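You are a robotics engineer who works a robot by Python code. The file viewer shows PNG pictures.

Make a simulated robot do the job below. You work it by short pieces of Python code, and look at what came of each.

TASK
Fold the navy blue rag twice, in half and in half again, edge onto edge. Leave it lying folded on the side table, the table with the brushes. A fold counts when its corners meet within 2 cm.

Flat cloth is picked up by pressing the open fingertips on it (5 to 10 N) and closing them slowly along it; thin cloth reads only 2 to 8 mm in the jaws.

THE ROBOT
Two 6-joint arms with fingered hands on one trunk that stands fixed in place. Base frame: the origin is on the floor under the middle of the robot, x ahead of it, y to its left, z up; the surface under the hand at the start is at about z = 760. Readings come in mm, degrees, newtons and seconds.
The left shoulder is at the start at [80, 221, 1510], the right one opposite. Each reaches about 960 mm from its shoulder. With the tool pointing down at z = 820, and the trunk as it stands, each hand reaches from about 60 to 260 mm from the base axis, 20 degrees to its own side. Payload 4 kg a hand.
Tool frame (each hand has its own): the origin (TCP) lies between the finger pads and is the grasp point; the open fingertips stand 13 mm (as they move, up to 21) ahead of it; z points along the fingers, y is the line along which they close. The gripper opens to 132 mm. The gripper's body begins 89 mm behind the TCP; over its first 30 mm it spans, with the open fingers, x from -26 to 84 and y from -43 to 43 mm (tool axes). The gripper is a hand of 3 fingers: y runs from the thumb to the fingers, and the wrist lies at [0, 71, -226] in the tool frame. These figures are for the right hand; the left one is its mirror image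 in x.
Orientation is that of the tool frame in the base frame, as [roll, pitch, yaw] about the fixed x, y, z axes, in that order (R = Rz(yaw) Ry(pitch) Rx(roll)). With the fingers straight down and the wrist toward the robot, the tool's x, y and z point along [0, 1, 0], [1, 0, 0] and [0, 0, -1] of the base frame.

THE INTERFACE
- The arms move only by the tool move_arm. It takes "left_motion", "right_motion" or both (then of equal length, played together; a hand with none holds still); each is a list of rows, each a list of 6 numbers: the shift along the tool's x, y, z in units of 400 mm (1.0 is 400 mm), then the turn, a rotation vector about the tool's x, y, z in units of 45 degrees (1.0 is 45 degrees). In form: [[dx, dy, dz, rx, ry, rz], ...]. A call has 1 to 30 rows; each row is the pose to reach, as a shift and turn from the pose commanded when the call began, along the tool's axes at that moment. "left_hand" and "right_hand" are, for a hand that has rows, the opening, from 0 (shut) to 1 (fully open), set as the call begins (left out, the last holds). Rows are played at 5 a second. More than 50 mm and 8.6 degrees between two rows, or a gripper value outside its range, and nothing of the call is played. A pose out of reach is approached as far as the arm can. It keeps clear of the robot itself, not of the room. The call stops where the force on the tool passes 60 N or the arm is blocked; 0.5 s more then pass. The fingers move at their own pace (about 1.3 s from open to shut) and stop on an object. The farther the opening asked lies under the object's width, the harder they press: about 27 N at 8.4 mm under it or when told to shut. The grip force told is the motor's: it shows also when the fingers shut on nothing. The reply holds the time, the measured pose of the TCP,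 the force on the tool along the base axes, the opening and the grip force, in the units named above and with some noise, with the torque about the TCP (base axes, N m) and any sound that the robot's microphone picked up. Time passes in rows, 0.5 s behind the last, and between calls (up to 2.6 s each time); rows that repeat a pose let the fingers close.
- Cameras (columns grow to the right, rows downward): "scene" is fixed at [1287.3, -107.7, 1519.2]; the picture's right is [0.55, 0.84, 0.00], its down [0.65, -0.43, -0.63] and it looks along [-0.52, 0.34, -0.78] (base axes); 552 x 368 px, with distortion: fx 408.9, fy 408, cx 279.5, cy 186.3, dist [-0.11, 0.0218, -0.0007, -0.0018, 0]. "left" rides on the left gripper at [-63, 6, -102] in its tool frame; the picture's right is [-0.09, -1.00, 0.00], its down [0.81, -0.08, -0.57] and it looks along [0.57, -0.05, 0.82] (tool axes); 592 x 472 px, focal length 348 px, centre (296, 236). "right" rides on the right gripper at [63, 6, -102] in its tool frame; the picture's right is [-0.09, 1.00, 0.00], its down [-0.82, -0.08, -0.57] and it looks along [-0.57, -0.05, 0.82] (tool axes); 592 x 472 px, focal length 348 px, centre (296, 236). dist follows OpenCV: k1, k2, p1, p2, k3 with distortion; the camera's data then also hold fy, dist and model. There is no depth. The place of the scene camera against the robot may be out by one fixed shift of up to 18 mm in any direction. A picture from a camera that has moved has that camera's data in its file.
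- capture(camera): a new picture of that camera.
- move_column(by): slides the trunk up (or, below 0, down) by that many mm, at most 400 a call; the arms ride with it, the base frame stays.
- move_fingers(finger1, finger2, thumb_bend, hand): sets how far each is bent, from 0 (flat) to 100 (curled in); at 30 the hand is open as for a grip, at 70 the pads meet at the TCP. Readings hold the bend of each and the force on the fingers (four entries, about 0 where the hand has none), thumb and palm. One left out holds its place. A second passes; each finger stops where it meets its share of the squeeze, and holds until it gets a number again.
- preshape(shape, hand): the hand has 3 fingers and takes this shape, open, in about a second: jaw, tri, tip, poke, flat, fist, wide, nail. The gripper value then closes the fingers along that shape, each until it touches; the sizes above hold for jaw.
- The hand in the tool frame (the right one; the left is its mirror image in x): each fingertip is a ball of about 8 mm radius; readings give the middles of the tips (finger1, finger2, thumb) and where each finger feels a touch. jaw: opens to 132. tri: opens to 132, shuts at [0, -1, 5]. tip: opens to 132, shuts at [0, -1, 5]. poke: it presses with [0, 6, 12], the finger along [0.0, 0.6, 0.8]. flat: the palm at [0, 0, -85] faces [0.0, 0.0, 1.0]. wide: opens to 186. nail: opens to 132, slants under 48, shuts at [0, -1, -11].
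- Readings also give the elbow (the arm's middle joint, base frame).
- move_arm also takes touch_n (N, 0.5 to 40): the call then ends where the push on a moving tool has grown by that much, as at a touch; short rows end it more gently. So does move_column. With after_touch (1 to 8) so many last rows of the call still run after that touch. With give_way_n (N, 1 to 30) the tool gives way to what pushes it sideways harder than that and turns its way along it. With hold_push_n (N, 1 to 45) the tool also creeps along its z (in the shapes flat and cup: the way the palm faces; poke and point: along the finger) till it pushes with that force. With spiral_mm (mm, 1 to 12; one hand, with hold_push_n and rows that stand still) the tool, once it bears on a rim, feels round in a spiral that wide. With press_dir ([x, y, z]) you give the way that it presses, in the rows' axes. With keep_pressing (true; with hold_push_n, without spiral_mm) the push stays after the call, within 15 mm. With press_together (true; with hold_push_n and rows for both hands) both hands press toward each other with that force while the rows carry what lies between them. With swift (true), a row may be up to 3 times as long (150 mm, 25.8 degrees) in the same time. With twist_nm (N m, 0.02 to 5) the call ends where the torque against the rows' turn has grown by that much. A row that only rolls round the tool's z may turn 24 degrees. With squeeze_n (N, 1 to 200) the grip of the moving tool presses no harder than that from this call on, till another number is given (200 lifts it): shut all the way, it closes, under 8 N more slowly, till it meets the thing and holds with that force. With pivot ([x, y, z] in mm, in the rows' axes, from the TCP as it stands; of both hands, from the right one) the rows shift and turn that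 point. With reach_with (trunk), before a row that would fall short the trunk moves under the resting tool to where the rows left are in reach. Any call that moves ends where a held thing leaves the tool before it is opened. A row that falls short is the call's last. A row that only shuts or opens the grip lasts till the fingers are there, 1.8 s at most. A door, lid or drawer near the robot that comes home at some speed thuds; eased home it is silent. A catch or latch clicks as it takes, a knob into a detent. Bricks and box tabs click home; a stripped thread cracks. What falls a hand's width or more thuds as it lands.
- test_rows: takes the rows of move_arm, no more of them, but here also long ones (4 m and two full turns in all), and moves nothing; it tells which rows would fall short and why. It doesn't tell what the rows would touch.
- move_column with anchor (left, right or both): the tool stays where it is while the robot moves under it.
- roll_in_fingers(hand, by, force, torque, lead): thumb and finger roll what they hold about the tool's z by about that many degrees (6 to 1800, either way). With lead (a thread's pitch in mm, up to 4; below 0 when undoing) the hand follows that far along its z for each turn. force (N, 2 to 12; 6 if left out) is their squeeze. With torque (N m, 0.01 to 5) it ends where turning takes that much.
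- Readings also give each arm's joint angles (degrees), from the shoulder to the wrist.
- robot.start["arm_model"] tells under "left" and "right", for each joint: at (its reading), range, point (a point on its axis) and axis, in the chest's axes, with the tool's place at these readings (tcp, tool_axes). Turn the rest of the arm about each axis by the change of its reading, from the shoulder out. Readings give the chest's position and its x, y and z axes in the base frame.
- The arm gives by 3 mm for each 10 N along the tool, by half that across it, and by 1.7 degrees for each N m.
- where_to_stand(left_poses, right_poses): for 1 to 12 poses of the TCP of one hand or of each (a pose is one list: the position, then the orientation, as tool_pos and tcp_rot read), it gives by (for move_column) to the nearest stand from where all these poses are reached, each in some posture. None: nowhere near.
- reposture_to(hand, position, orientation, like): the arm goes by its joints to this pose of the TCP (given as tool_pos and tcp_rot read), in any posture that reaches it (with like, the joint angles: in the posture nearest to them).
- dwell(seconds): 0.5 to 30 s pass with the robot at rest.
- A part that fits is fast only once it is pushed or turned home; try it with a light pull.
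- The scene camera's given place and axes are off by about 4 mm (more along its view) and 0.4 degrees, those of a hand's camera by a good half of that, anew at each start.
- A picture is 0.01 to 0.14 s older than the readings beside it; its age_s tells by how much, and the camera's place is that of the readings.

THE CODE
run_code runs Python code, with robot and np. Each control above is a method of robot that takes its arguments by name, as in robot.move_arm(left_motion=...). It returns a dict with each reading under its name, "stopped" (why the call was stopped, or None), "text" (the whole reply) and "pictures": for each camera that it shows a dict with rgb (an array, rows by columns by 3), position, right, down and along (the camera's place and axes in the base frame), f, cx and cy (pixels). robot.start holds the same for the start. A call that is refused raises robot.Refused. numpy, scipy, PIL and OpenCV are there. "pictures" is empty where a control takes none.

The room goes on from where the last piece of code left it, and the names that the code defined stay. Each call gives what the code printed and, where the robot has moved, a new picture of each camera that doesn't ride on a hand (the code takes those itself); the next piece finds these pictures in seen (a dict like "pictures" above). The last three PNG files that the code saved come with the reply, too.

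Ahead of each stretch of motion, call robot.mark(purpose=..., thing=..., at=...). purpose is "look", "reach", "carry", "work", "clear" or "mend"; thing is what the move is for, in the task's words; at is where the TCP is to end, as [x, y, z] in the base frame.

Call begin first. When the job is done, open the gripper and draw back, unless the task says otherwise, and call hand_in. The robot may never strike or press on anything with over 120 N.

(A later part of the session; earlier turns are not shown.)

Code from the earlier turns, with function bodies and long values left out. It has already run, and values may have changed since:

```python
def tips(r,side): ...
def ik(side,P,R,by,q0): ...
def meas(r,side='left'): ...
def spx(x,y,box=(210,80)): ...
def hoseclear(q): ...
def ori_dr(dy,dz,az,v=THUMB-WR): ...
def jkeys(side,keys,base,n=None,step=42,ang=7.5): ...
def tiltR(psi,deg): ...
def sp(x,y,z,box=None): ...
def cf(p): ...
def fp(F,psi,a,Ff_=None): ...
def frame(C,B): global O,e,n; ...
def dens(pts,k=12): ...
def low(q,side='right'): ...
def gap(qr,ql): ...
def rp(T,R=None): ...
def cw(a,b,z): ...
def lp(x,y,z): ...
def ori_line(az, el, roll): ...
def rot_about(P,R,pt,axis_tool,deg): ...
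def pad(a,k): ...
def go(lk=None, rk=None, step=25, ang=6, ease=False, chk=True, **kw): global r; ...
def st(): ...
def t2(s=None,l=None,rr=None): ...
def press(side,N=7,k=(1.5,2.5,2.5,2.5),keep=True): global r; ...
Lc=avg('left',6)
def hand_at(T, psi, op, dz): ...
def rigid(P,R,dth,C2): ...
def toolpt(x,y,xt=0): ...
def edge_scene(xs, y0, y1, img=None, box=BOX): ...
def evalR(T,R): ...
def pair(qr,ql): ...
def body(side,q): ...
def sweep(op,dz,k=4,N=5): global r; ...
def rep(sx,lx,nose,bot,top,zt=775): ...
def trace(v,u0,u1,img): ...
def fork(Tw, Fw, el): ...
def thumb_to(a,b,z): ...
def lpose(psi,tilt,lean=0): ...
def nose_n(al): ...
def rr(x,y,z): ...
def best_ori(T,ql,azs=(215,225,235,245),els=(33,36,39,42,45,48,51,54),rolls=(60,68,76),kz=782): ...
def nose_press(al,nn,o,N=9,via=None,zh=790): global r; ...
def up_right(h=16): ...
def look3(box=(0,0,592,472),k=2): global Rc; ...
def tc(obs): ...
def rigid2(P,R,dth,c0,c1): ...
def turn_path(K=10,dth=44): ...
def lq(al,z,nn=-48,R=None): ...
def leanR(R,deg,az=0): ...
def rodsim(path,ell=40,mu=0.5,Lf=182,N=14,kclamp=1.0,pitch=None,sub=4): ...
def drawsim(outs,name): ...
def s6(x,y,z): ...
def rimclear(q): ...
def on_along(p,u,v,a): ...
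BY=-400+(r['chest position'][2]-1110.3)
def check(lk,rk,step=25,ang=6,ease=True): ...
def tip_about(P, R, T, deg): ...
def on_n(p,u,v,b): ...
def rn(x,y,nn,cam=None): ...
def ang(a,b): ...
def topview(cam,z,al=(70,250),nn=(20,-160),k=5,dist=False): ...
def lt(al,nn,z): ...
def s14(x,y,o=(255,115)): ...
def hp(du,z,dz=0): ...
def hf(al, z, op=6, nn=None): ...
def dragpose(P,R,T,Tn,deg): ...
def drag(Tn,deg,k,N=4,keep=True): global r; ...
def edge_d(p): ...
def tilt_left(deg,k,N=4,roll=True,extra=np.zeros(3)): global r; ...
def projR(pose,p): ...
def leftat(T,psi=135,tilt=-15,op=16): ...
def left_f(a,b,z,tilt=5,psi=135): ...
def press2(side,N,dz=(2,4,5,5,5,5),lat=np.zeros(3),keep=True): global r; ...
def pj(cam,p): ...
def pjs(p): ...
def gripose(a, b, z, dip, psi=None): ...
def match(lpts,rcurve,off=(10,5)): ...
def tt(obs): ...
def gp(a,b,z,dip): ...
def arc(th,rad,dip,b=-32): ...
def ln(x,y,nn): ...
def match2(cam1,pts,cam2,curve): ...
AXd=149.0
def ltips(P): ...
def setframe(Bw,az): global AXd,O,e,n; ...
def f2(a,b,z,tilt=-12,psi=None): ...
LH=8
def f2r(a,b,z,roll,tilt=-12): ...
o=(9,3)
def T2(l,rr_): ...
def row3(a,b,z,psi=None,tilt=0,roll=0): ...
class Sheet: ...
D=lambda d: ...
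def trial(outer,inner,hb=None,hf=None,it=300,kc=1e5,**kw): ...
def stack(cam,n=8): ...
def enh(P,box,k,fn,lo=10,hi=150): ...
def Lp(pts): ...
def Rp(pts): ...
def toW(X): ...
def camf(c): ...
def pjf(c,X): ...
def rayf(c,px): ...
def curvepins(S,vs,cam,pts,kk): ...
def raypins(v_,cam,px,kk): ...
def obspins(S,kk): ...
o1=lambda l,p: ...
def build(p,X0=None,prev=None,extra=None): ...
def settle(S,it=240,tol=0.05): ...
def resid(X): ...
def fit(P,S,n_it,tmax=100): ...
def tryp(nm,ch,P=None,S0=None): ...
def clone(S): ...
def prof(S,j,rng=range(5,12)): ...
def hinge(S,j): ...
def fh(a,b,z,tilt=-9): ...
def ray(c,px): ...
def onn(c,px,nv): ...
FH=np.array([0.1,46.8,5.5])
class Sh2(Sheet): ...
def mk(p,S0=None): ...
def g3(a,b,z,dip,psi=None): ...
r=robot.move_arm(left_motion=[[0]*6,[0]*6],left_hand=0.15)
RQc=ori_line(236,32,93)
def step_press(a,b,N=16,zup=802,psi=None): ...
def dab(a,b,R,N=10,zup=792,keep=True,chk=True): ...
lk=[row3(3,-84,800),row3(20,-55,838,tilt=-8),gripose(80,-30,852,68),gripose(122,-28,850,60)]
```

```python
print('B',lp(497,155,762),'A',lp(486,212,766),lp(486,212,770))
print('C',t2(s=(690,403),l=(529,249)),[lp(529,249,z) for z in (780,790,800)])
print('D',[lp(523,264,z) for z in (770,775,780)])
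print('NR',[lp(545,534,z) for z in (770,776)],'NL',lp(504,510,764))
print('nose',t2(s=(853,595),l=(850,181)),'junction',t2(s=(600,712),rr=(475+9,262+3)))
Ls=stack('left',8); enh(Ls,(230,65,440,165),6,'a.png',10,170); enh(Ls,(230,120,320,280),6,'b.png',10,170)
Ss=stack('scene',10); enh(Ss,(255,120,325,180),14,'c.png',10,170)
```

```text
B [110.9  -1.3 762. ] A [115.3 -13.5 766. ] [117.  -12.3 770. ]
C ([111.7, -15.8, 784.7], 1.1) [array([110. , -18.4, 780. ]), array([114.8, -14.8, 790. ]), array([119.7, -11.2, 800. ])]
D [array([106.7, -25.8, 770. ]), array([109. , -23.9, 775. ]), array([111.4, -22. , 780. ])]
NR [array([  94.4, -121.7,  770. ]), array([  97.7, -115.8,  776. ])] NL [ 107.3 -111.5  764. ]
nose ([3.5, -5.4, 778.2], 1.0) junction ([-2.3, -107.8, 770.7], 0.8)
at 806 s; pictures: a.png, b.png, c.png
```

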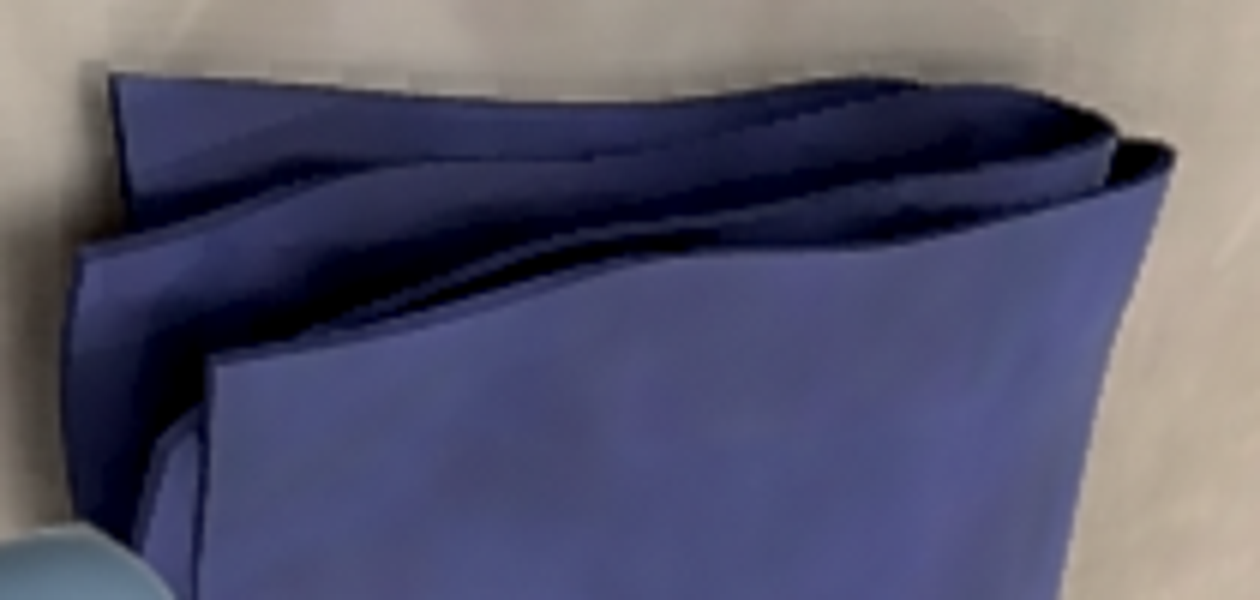

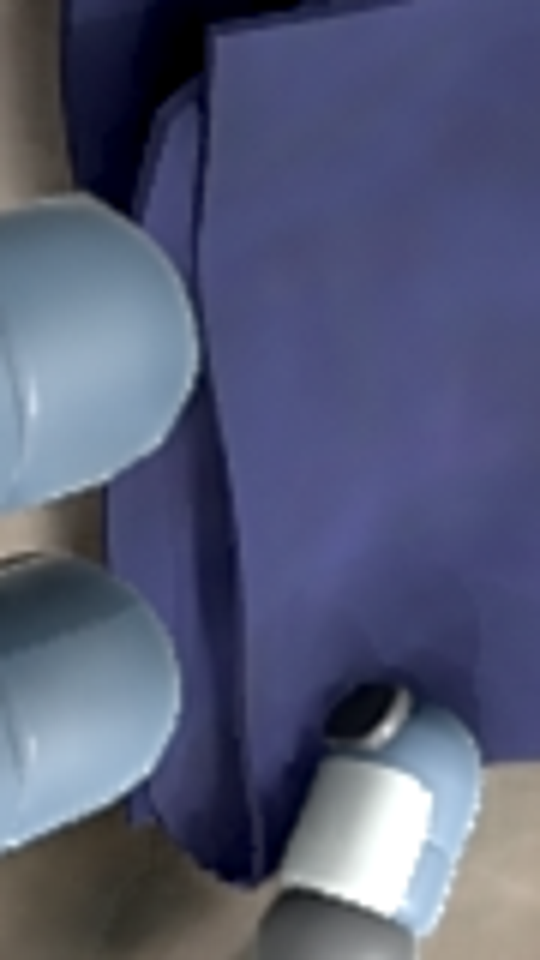

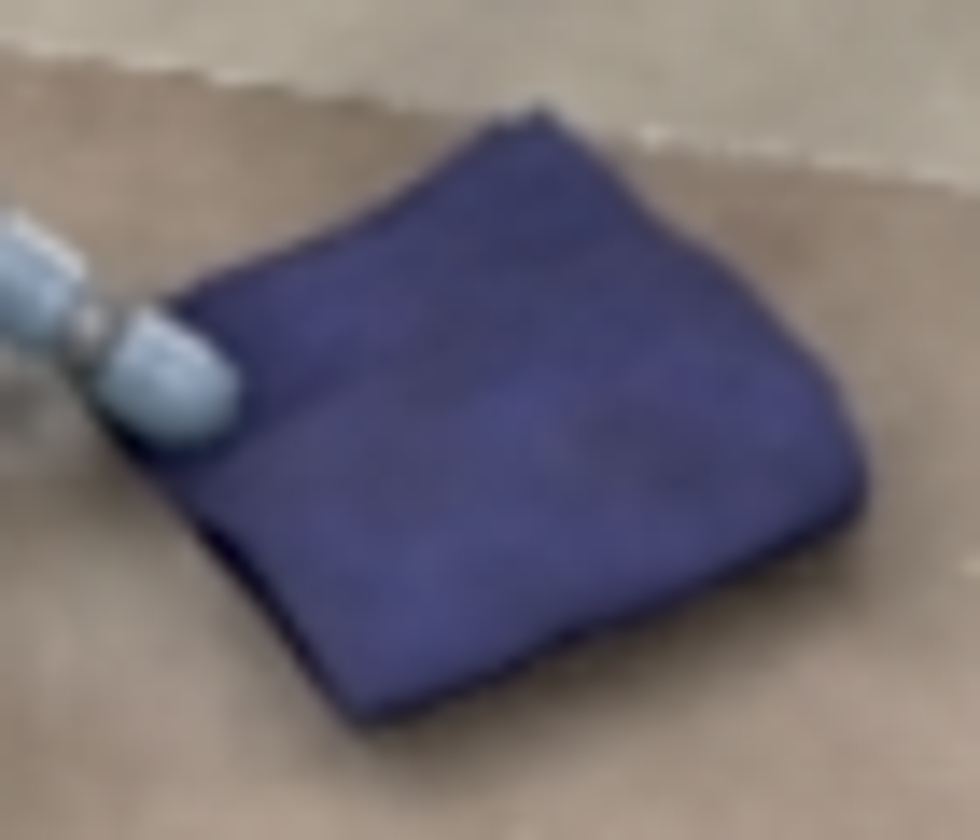

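```python
rk=[rp(cw(81,-106,795),RQc),rp(cw(90,-114,820),ori_line(243,32,93)),rp(cw(100,-128,828),ori_line(250,32,93))]
robot.mark(purpose='clear',thing='navy blue rag',at=rk[-1][0].round().tolist())
go(None,rk,step=10,ease=True)
look3()
```

```text
rows 9 err 0.0 gap 68.0 hose 68.0 low 872.0
t 808.2 None L [[141.2, -14.0, 829.6], [141.9, -38.2, 830.1], [107.6, -25.7, 850.2]] [0.2, -0.2, -0.6] R thumb [101.2, -127.1, 822.3] [-0.3, 0.0, 0.3]
at 808 s; pictures: scene, b.png, c.png, a.png
```

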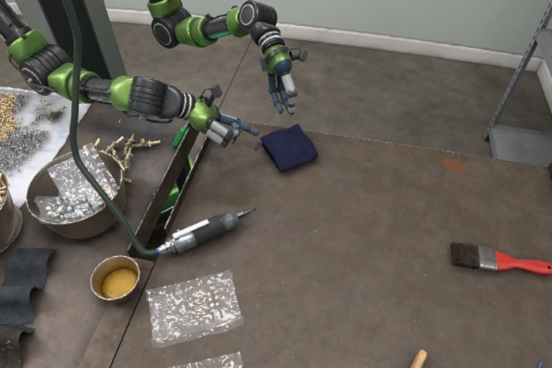

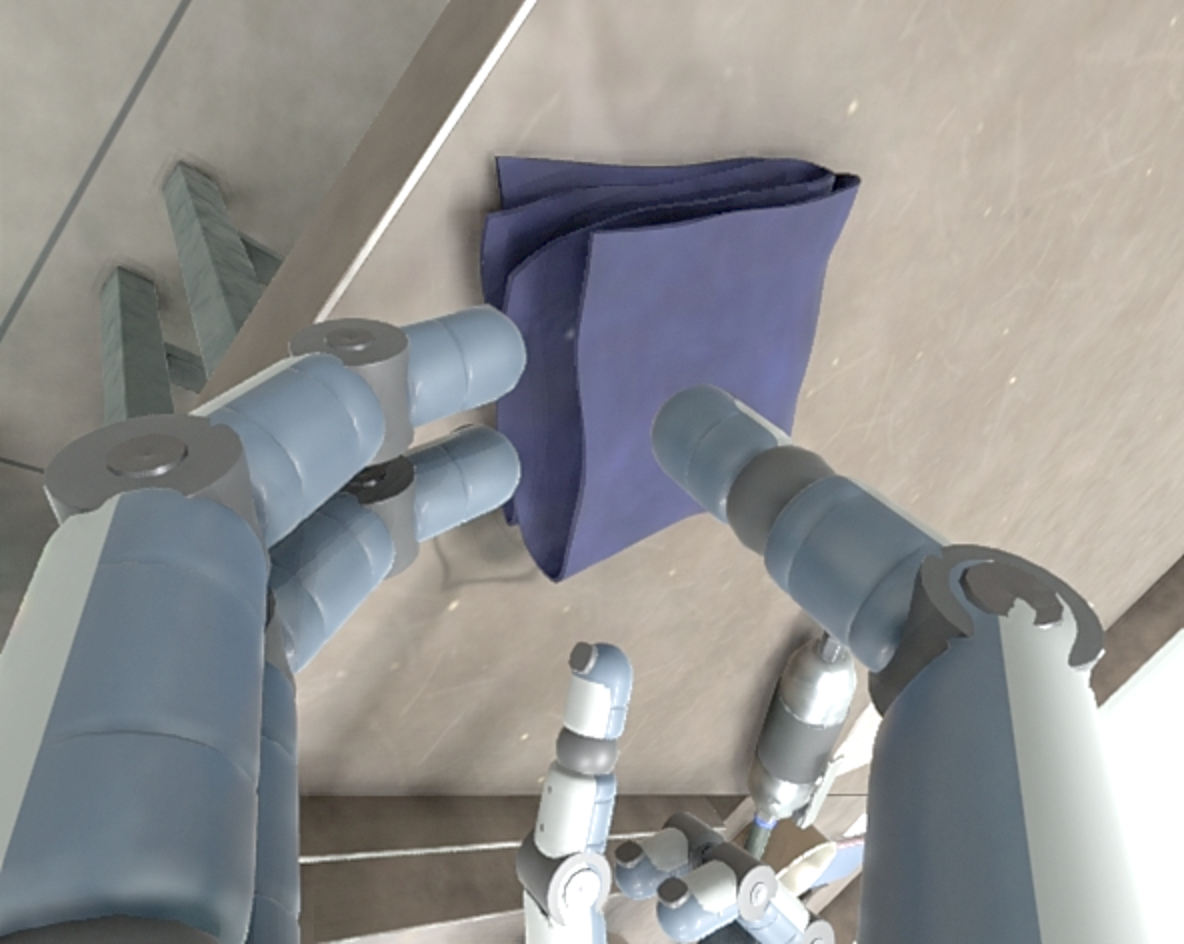

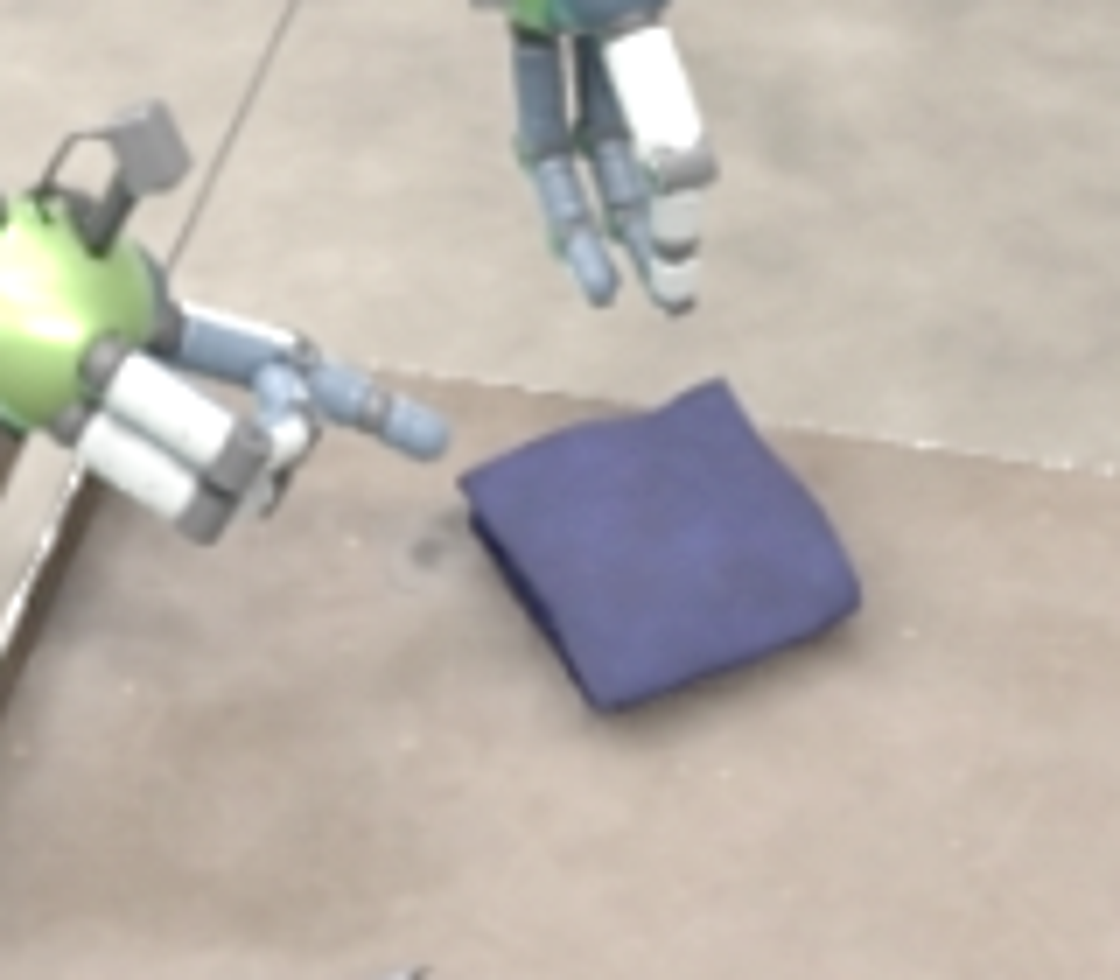

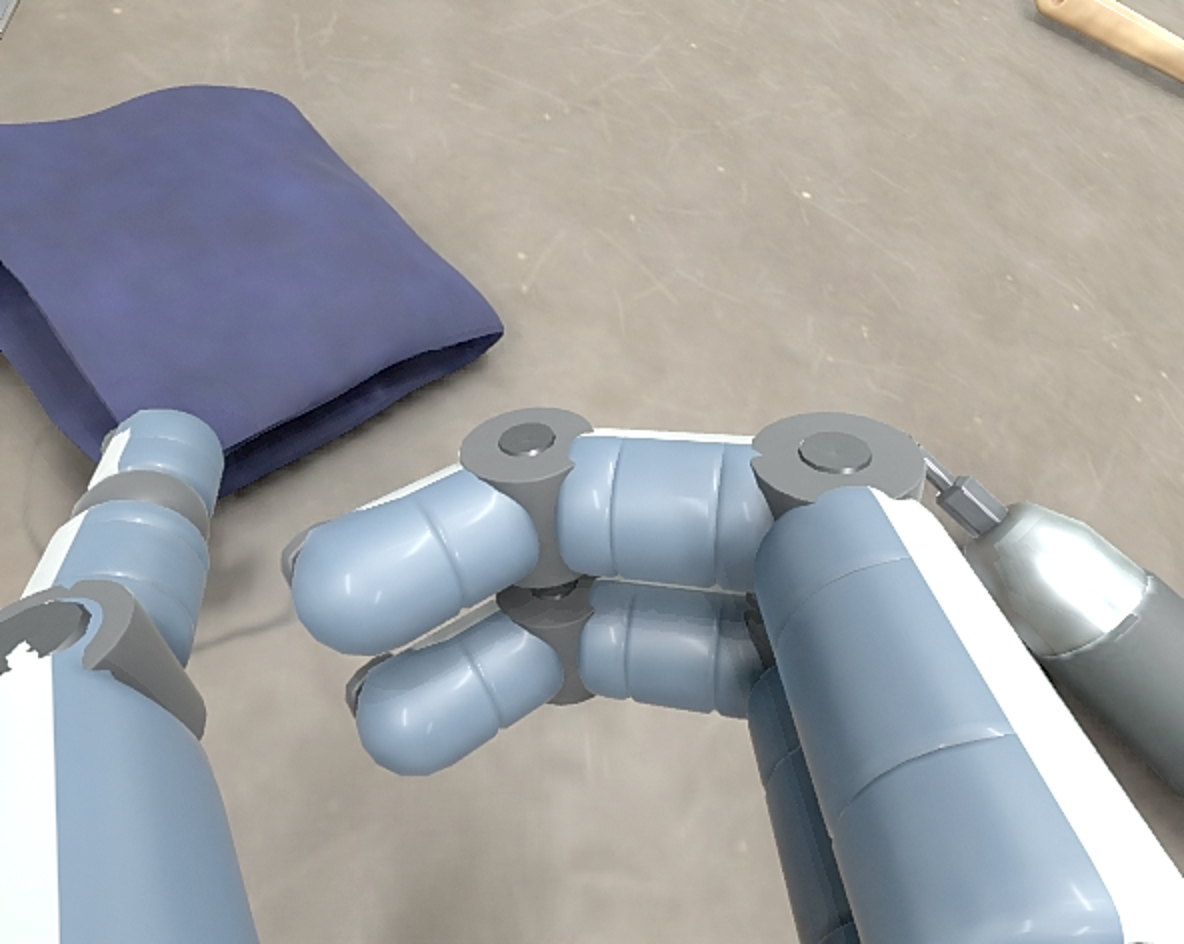

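```python
print('B',lp(496,156,762),'A',lp(486,212,766),lp(486,212,770))
print('C',t2(s=(722,378),l=(591,232)))
print('D',[lp(509,275,z) for z in (770,775,780)])
print('NR',t2(s=(457,482),l=(556,581)),'NL',lp(512,525,764),lp(512,525,768))
print('nose',t2(s=(860,600),l=(860,179)),'junction',t2(s=(603,712),rr=(503+9,332+3)))
Ls=stack('left',8); enh(Ls,(230,65,440,165),6,'a.png',10,170); enh(Ls,(230,100,330,300),6,'b.png',10,170)
Rs=stack('right',8); enh(Rs,(0,30,270,270),4,'c.png',10,170)
```

```text
B [112.   -0.8 762. ] A [116.1 -12.6 766. ] [117.7 -11.4 770. ]
C ([105.0, -6.6, 799.1], 1.4)
D [array([111.4, -27.3, 770. ]), array([113.6, -25.3, 775. ]), array([115.8, -23.3, 780. ])]
NR ([102.6, -115.1, 794.0], 1.7) NL [ 105.  -117.1  764. ] [ 106.9 -113.4  768. ]
nose ([0.9, -4.1, 777.4], 1.2) junction ([-3.3, -107.2, 771.1], 1.2)
at 808 s; pictures: a.png, b.png, c.png
```

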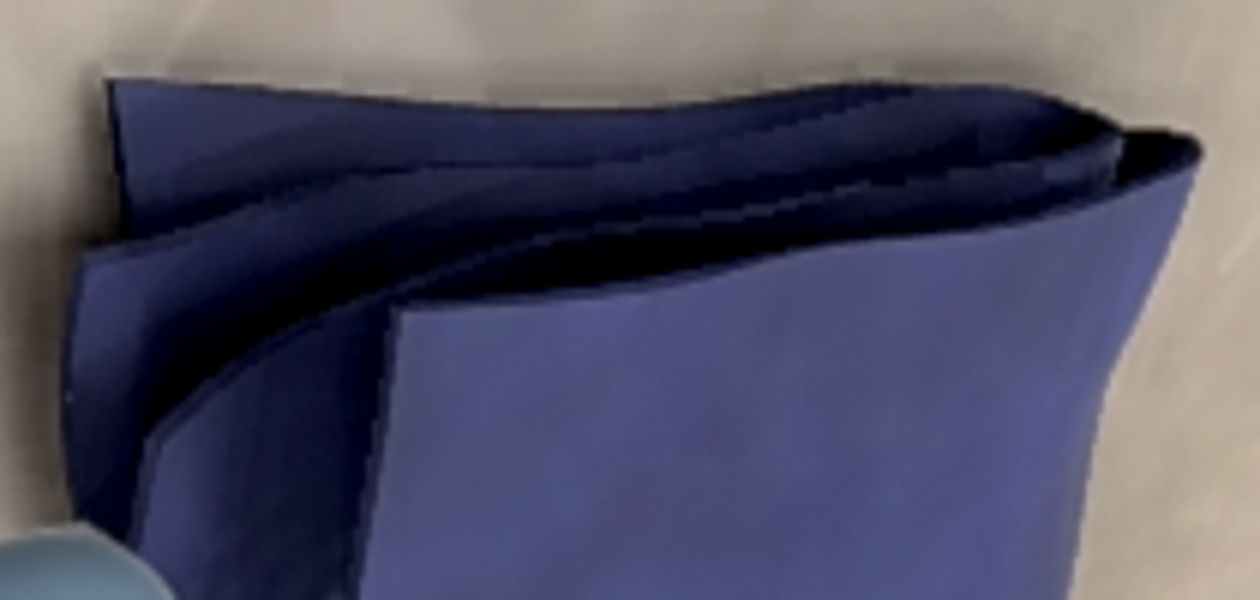

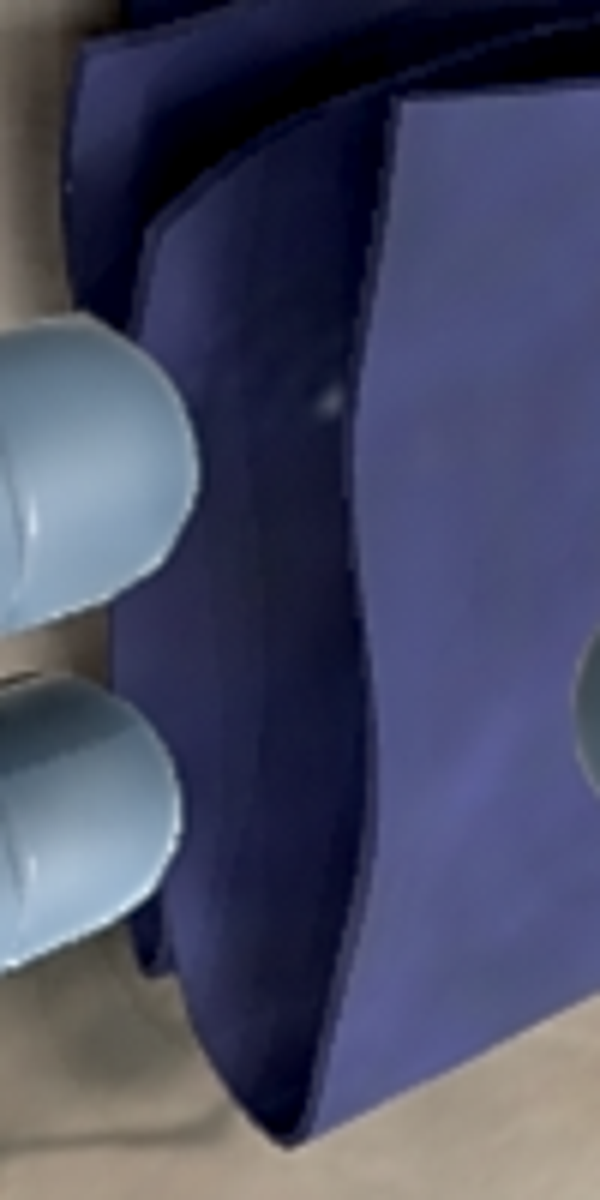

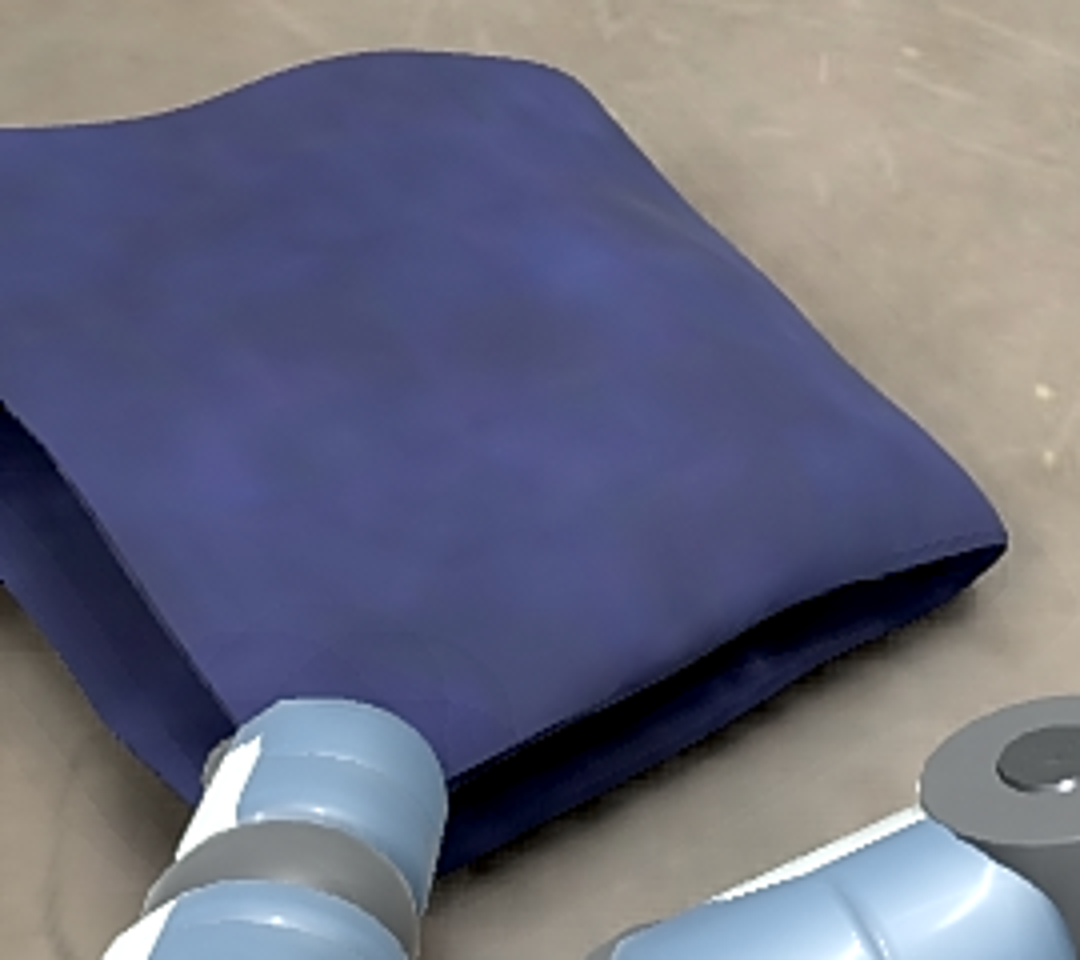

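```python
look3()
cfree_L=[(640,230),(680,225),(720,214),(760,209),(800,203),(830,194),(850,187)]
cfree_R=[(0,125),(40,123),(80,117),(110,106),(140,94),(180,86),(220,85),(260,90),(285,96),(300,110)]
try: print(match(cfree_L,cfree_R,off=o))
except Exception as ex: print(ex)
cend_L=[(584,280),(577,340),(579,390),(584,440),(580,490),(572,540)]
cend_R=[(0,260),(25,290),(50,325),(80,370),(118,425)]
print(match(cend_L,cend_R,off=o))
hem_L=[(580,570),(620,551),(660,532),(700,514)]
hem_R=[(222,452),(270,430),(320,405),(370,378),(410,357),(460,343),(500,332)]
print(match(hem_L,hem_R,off=o))
```

```text
(640, 230) [ 91.   -9.2 796. ] 22.5
(680, 225) [ 81.9  -7.9 798.5] 1.0
(720, 214) [ 68.2  -6.9 795.5] 1.0
(760, 209) [ 56.8  -6.  796.5] 0.4
(800, 203) [ 43.8  -5.1 796.5] 0.4
(830, 194) [ 31.1  -4.  794. ] 0.6
(850, 187) [ 19.1  -3.8 789.5] 0.3
None
(584, 280) [ 96.6 -25.4 782.5] 31.1
(577, 340) [101.4 -37.6 790. ] 10.8
(579, 390) [103.9 -47.4 797.5] 0.8
(584, 440) [103.7 -59.6 802. ] 0.1
(580, 490) [103.6 -75.3 802.5] 0.6
(572, 540) [104.1 -93.3 802. ] 1.0
None
(580, 570) [  93.7 -117.7  792. ] 22.8
(620, 551) [  79.6 -114.1  792.5] 1.1
(660, 532) [  62.7 -113.2  790.5] 1.1
(700, 514) [  45. -112.  789.] 0.3
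None
at 808 s; pictures: b.png, c.png, a.png
```

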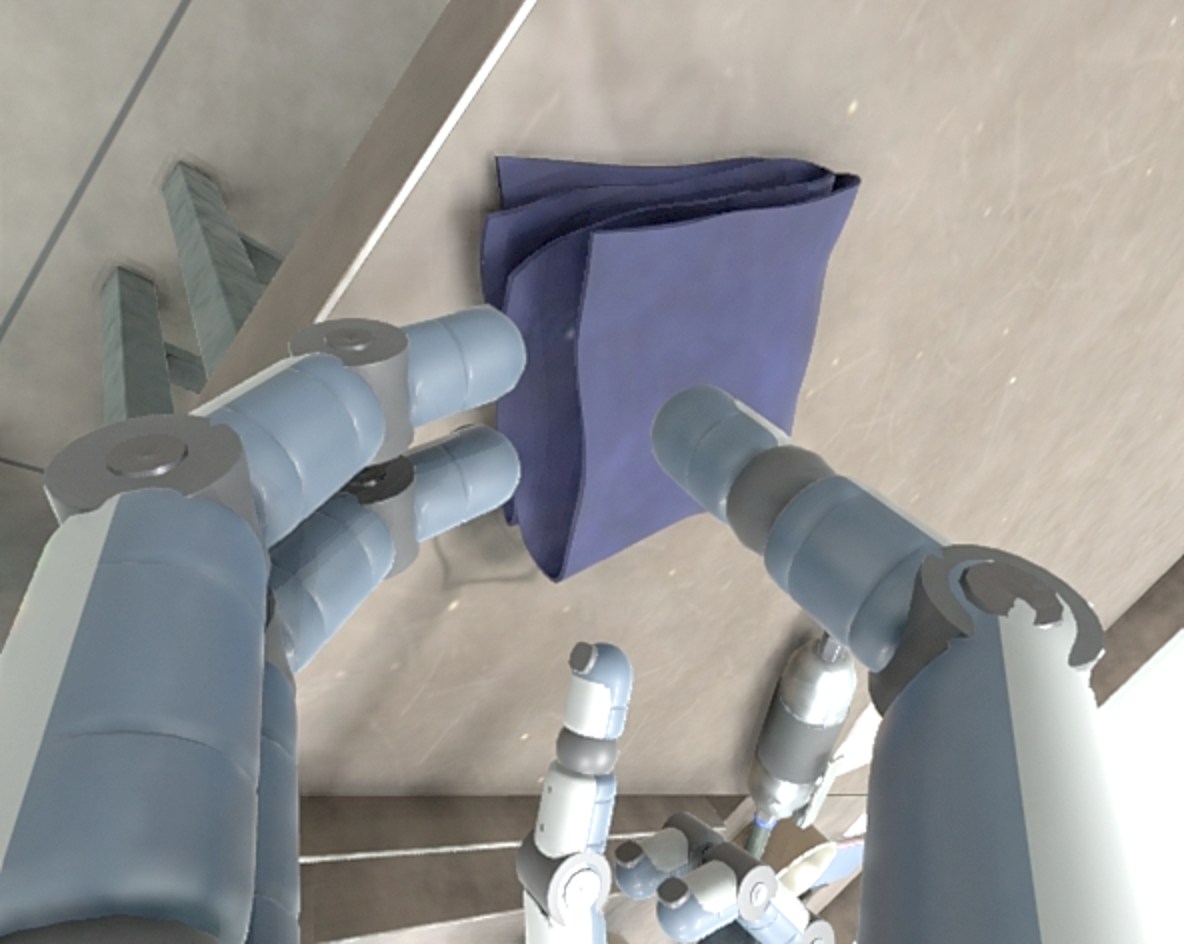

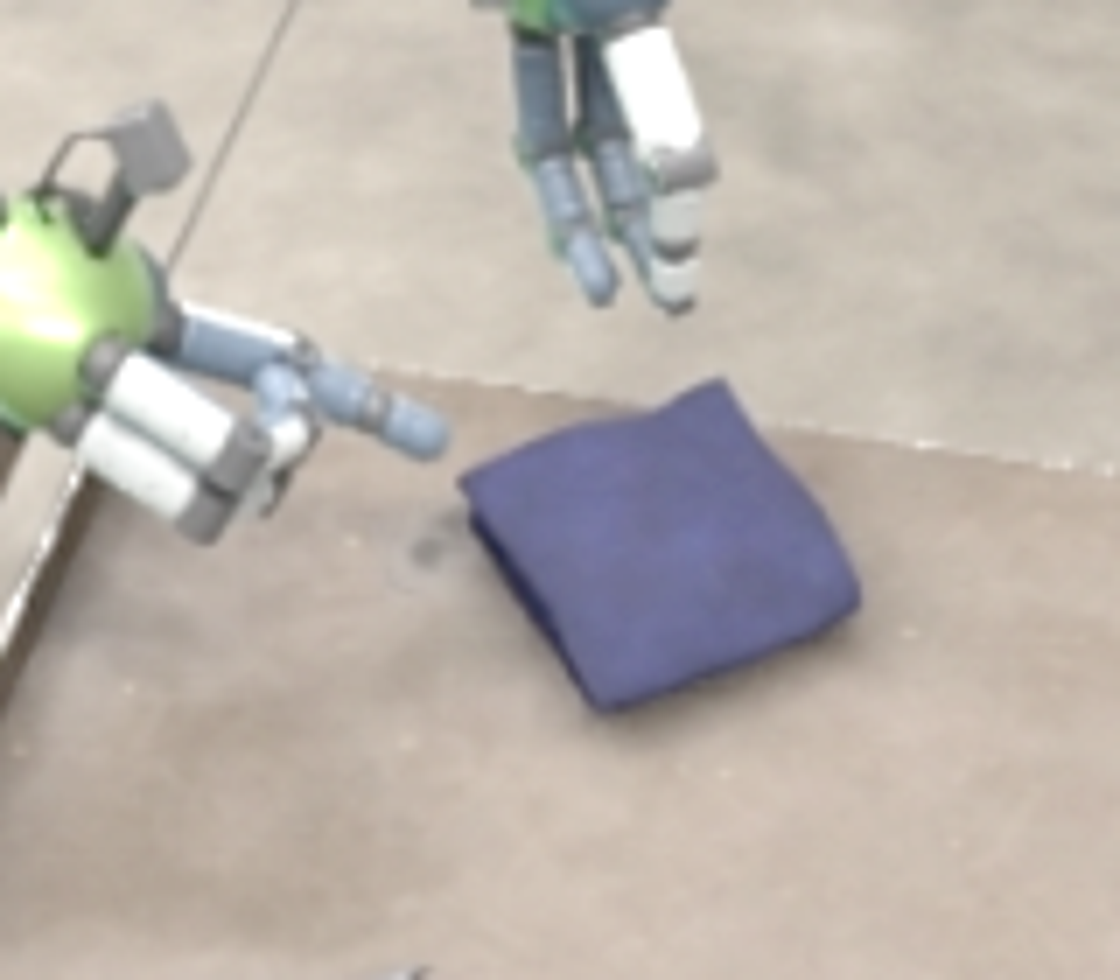

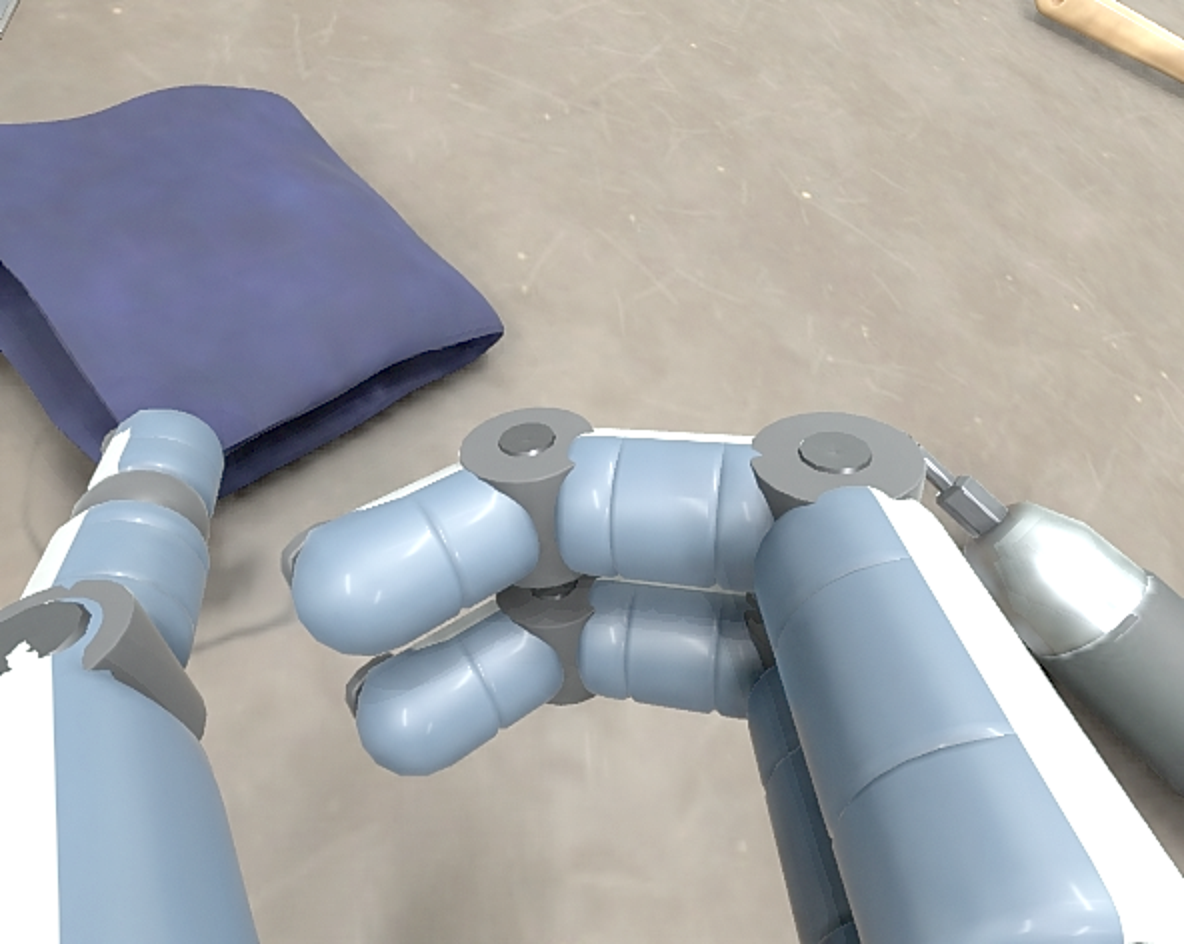

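```python
P,R=meas(r,'left'); print([(R.T@(t-P)).round(1).tolist() for t in tips(r,'left')],FH,LH)
F35=np.array([0,32.,11.])
def fpin(a,b,z,dip=44,psi=None):
    R=tiltR(AXd if psi is None else psi,-(90-dip)); return (cw(a,b,z)-R@F35,R)
LH=32
RQd=ori_line(244,32,93)
lk=[fpin(132,-42,808,52),fpin(122,-44,788,44),fpin(104,-44,785,44),fpin(94,-44,783,44)]
rk=[rp(cw(98,-116,824),RQd),rp(cw(96,-102,820),RQd),rp(cw(94,-99,812),RQd)]
_=check(lk,rk,step=14)
ql,_e=ik('left',*fpin(94,-44,774,44),BY,np.array(r['left_joint angles'])); qr=np.array(r['right_joint angles'])
for a,b,z in ((94,-100,812),(94,-100,775),(94,-118,775),(80,-100,812),(66,-100,812),(52,-100,812),(52,-112,775)):
    q,_e=ik('right',*rp(cw(a,b,z),RQd),BY,qr); print(a,b,z,round(_e,1),pair(q,ql)[:4],low(q),rimclear(q),hoseclear(q)[0])
```

```text
[[-12.1, 19.9, 5.4], [12.1, 20.4, 4.9], [-0.2, -19.4, 4.0]] [ 0.1 46.8  5.5] 8
[124.0, -30.0, 844.0] [100.0, -126.0, 823.0] 0.0 0.0 (76, 'thumb') low 874 rim 76 hose 76 kn 846
[118.0, -37.0, 841.0] [100.0, -122.0, 823.0] 0.0 0.0 (64, 'thumb') low 872 rim 76 hose 81 kn 846
[113.0, -42.0, 836.0] [98.0, -117.0, 824.0] 0.0 0.0 (54, 'thumb') low 871 rim 77 hose 90 kn 846
[110.0, -44.0, 823.0] [98.0, -112.0, 823.0] 0.0 0.0 (49, 'thumb') low 872 rim 78 hose 95 kn 845
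[104.0, -44.0, 818.0] [97.0, -105.0, 822.0] 0.0 0.0 (42, 'thumb') low 875 rim 79 hose 100 kn 843
[92.0, -44.0, 816.0] [96.0, -101.0, 819.0] 0.0 0.0 (35, 'thumb') low 878 rim 78 hose 103 kn 840
[84.0, -44.0, 814.0] [94.0, -99.0, 814.0] 0.0 0.0 (31, 'thumb') low 879 rim 75 hose 105 kn 836
[80.0, -44.0, 814.0] [94.0, -99.0, 812.0] 0.0 0.0 (29, 'thumb') low 879 rim 74 hose 106 kn 833
94 -100 812 0.0 (34, 'thumb', [664.0, 283.0, 812.0], 'fing') 879 73 105
94 -100 775 0.0 (25, 'thumb', [664.0, 283.0, 775.0], 'fing') 878 45 115
94 -118 775 0.0 (43, 'thumb', [662.0, 265.0, 775.0], 'fing') 871 35 106
80 -100 812 0.0 (37, 'thumb', [678.0, 281.0, 812.0], 'fing') 887 78 97
66 -100 812 0.0 (39, 'thumb', [692.0, 279.0, 812.0], 'thumb') 896 84 89
52 -100 812 0.0 (38, 'thumb', [706.0, 277.0, 812.0], 'thumb') 906 89 81
52 -112 775 0.0 (52, 'thumb', [704.0, 265.0, 775.0], 'fing') 895 56 85
at 808 s; pictures: none, as the robot has not moved
```

```python
F35=np.array([0,32.,5.3])
lk=[fpin(134,-42,806,52),fpin(124,-44,788,44),fpin(110,-44,785,44)]
rk=[rp(cw(98,-116,824),RQd),rp(cw(96,-104,822),RQd),rp(cw(94,-100,817),RQd)]
robot.mark(purpose='reach',thing='navy blue rag',at=lk[-1][0].round().tolist())
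go(lk,rk,step=12,ease=True,left_hand=0.36)
look3()
```

```text
rows 7 err 0.0 gap 35.0 hose 76.0 low 871.0
t 810.8 None L [[109.0, -32.3, 784.8], [109.7, -56.2, 784.8], [65.5, -44.8, 832.2]] [0.2, -0.3, 0.0] R thumb [93.7, -100.6, 816.4] [-0.3, 0.1, 0.3]
at 811 s; pictures: scene, b.png, c.png, a.png
```

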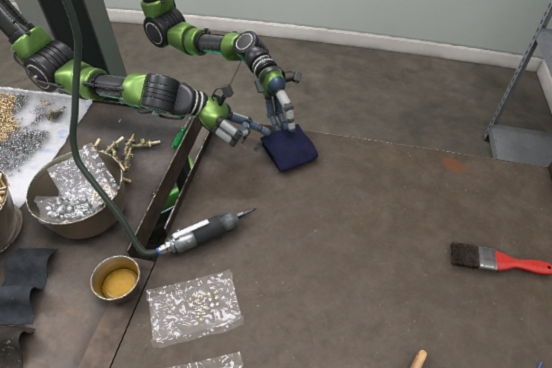

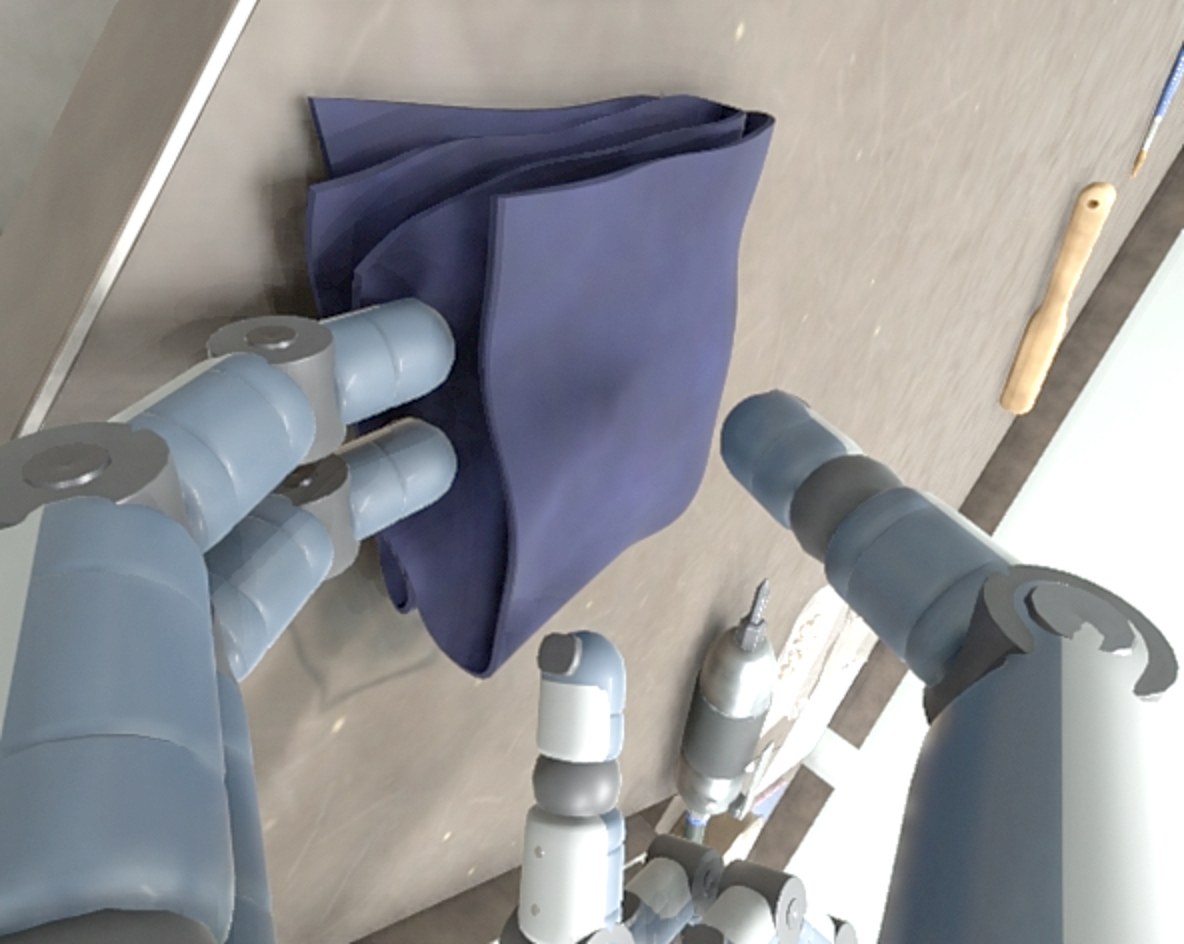

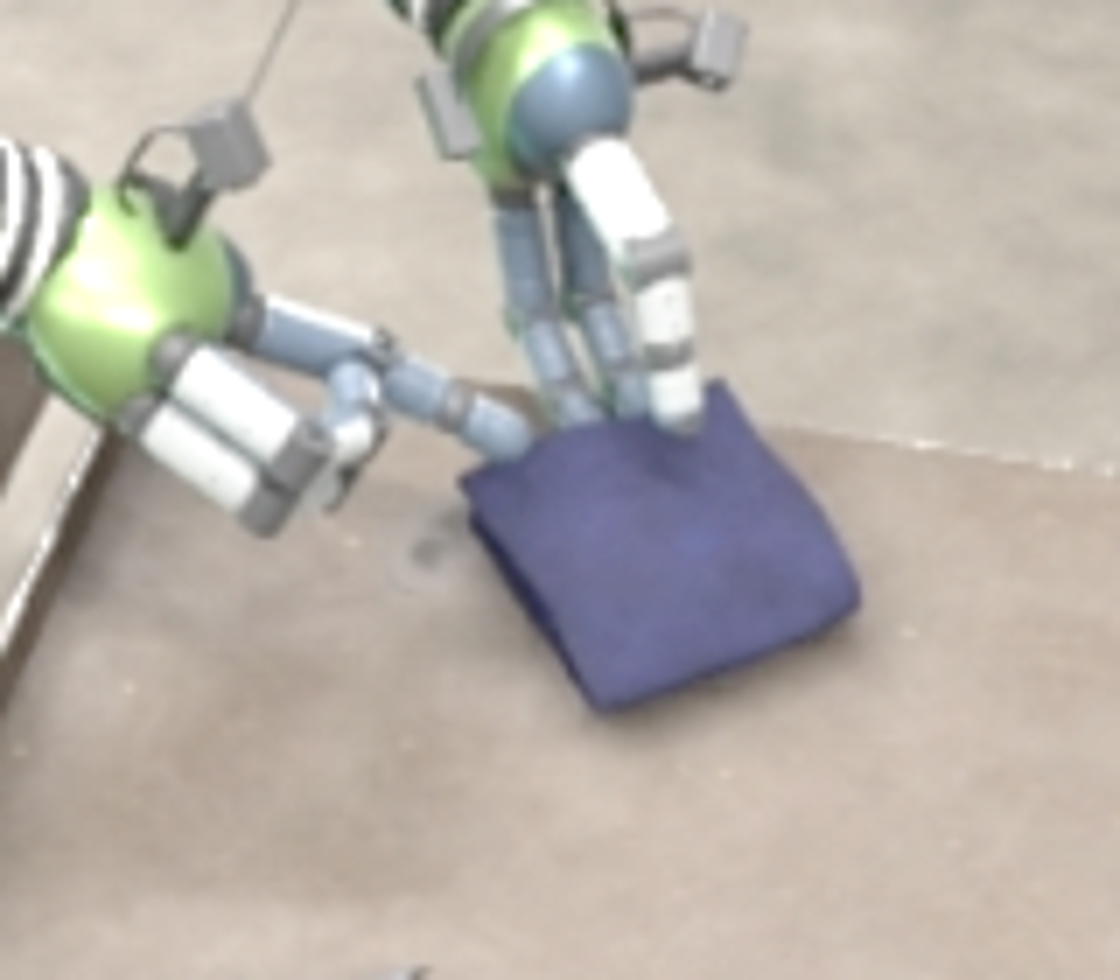

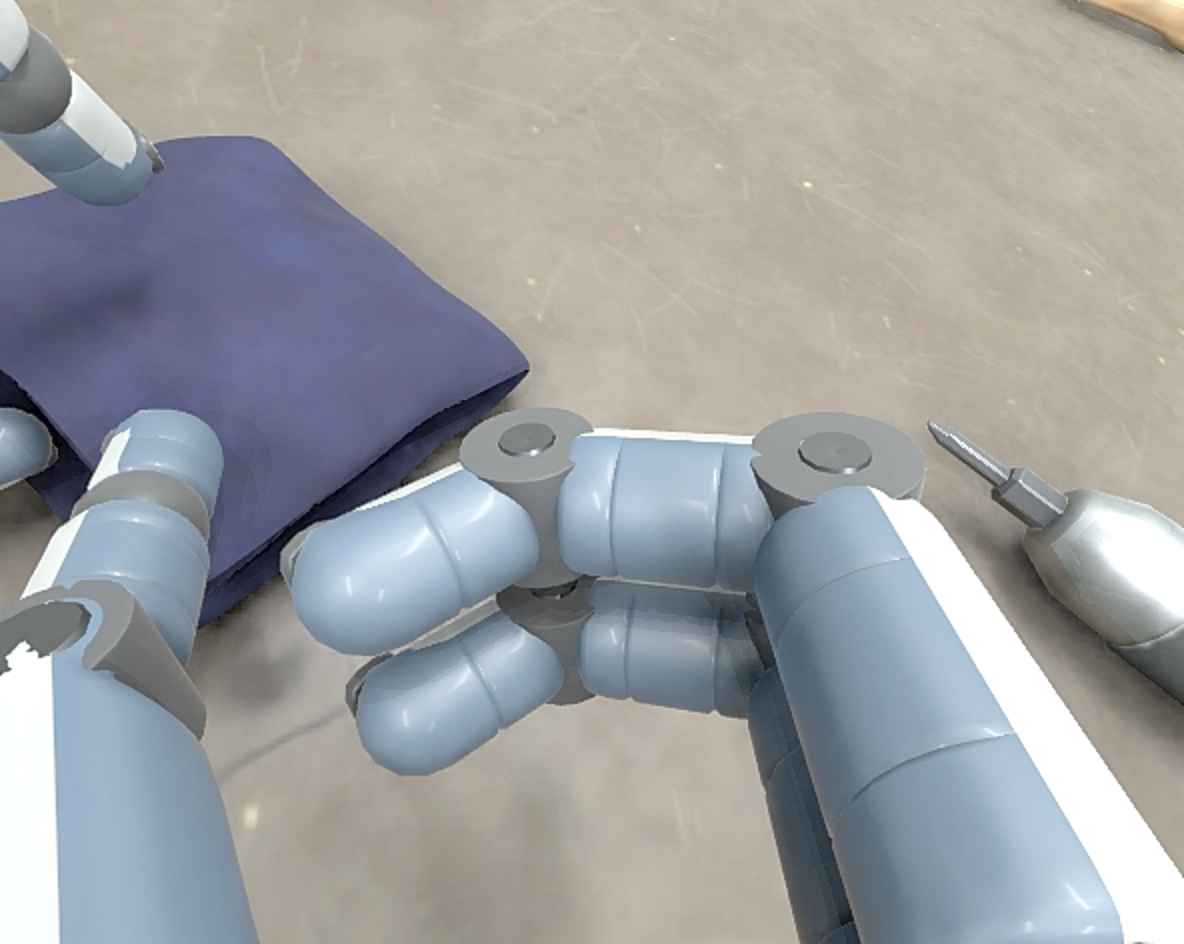

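```python
L0=Ls
for nm,p0,p1 in (('B',(496,156),(308,97)),('A',(486,212),(309,187)),('D',(509,275),(355,273)),('C',(591,232),(495,197)),('NR',(556,581),(486,678)),('NL',(512,525),(405,612)),('outer',(860,179),(775,119)),('inner',(834,177),(746,113))):
    print(nm,tt([(L0,p0),(Lc,p1)]))
Ls=stack('left',8); enh(Ls,(140,35,400,175),5,'a.png',10,170); enh(Ls,(170,230,290,350),8,'b.png',10,170)
```

```text
B ([115.0, 1.0, 768.0], [0.5, 0.5])
A ([118.6, -10.5, 771.7], [0.4, 0.4])
D ([110.7, -26.9, 768.2], [1.0, 1.0])
C ([106.8, -6.6, 800.7], [0.6, 0.6])
NR ([103.2, -116.3, 794.3], [0.5, 0.5])
NL ([104.8, -117.0, 764.0], [0.3, 0.3])
outer ([11.3, -2.7, 785.5], [0.1, 0.1])
inner ([18.7, -2.3, 782.3], [0.6, 0.6])
at 811 s; pictures: a.png, b.png
```

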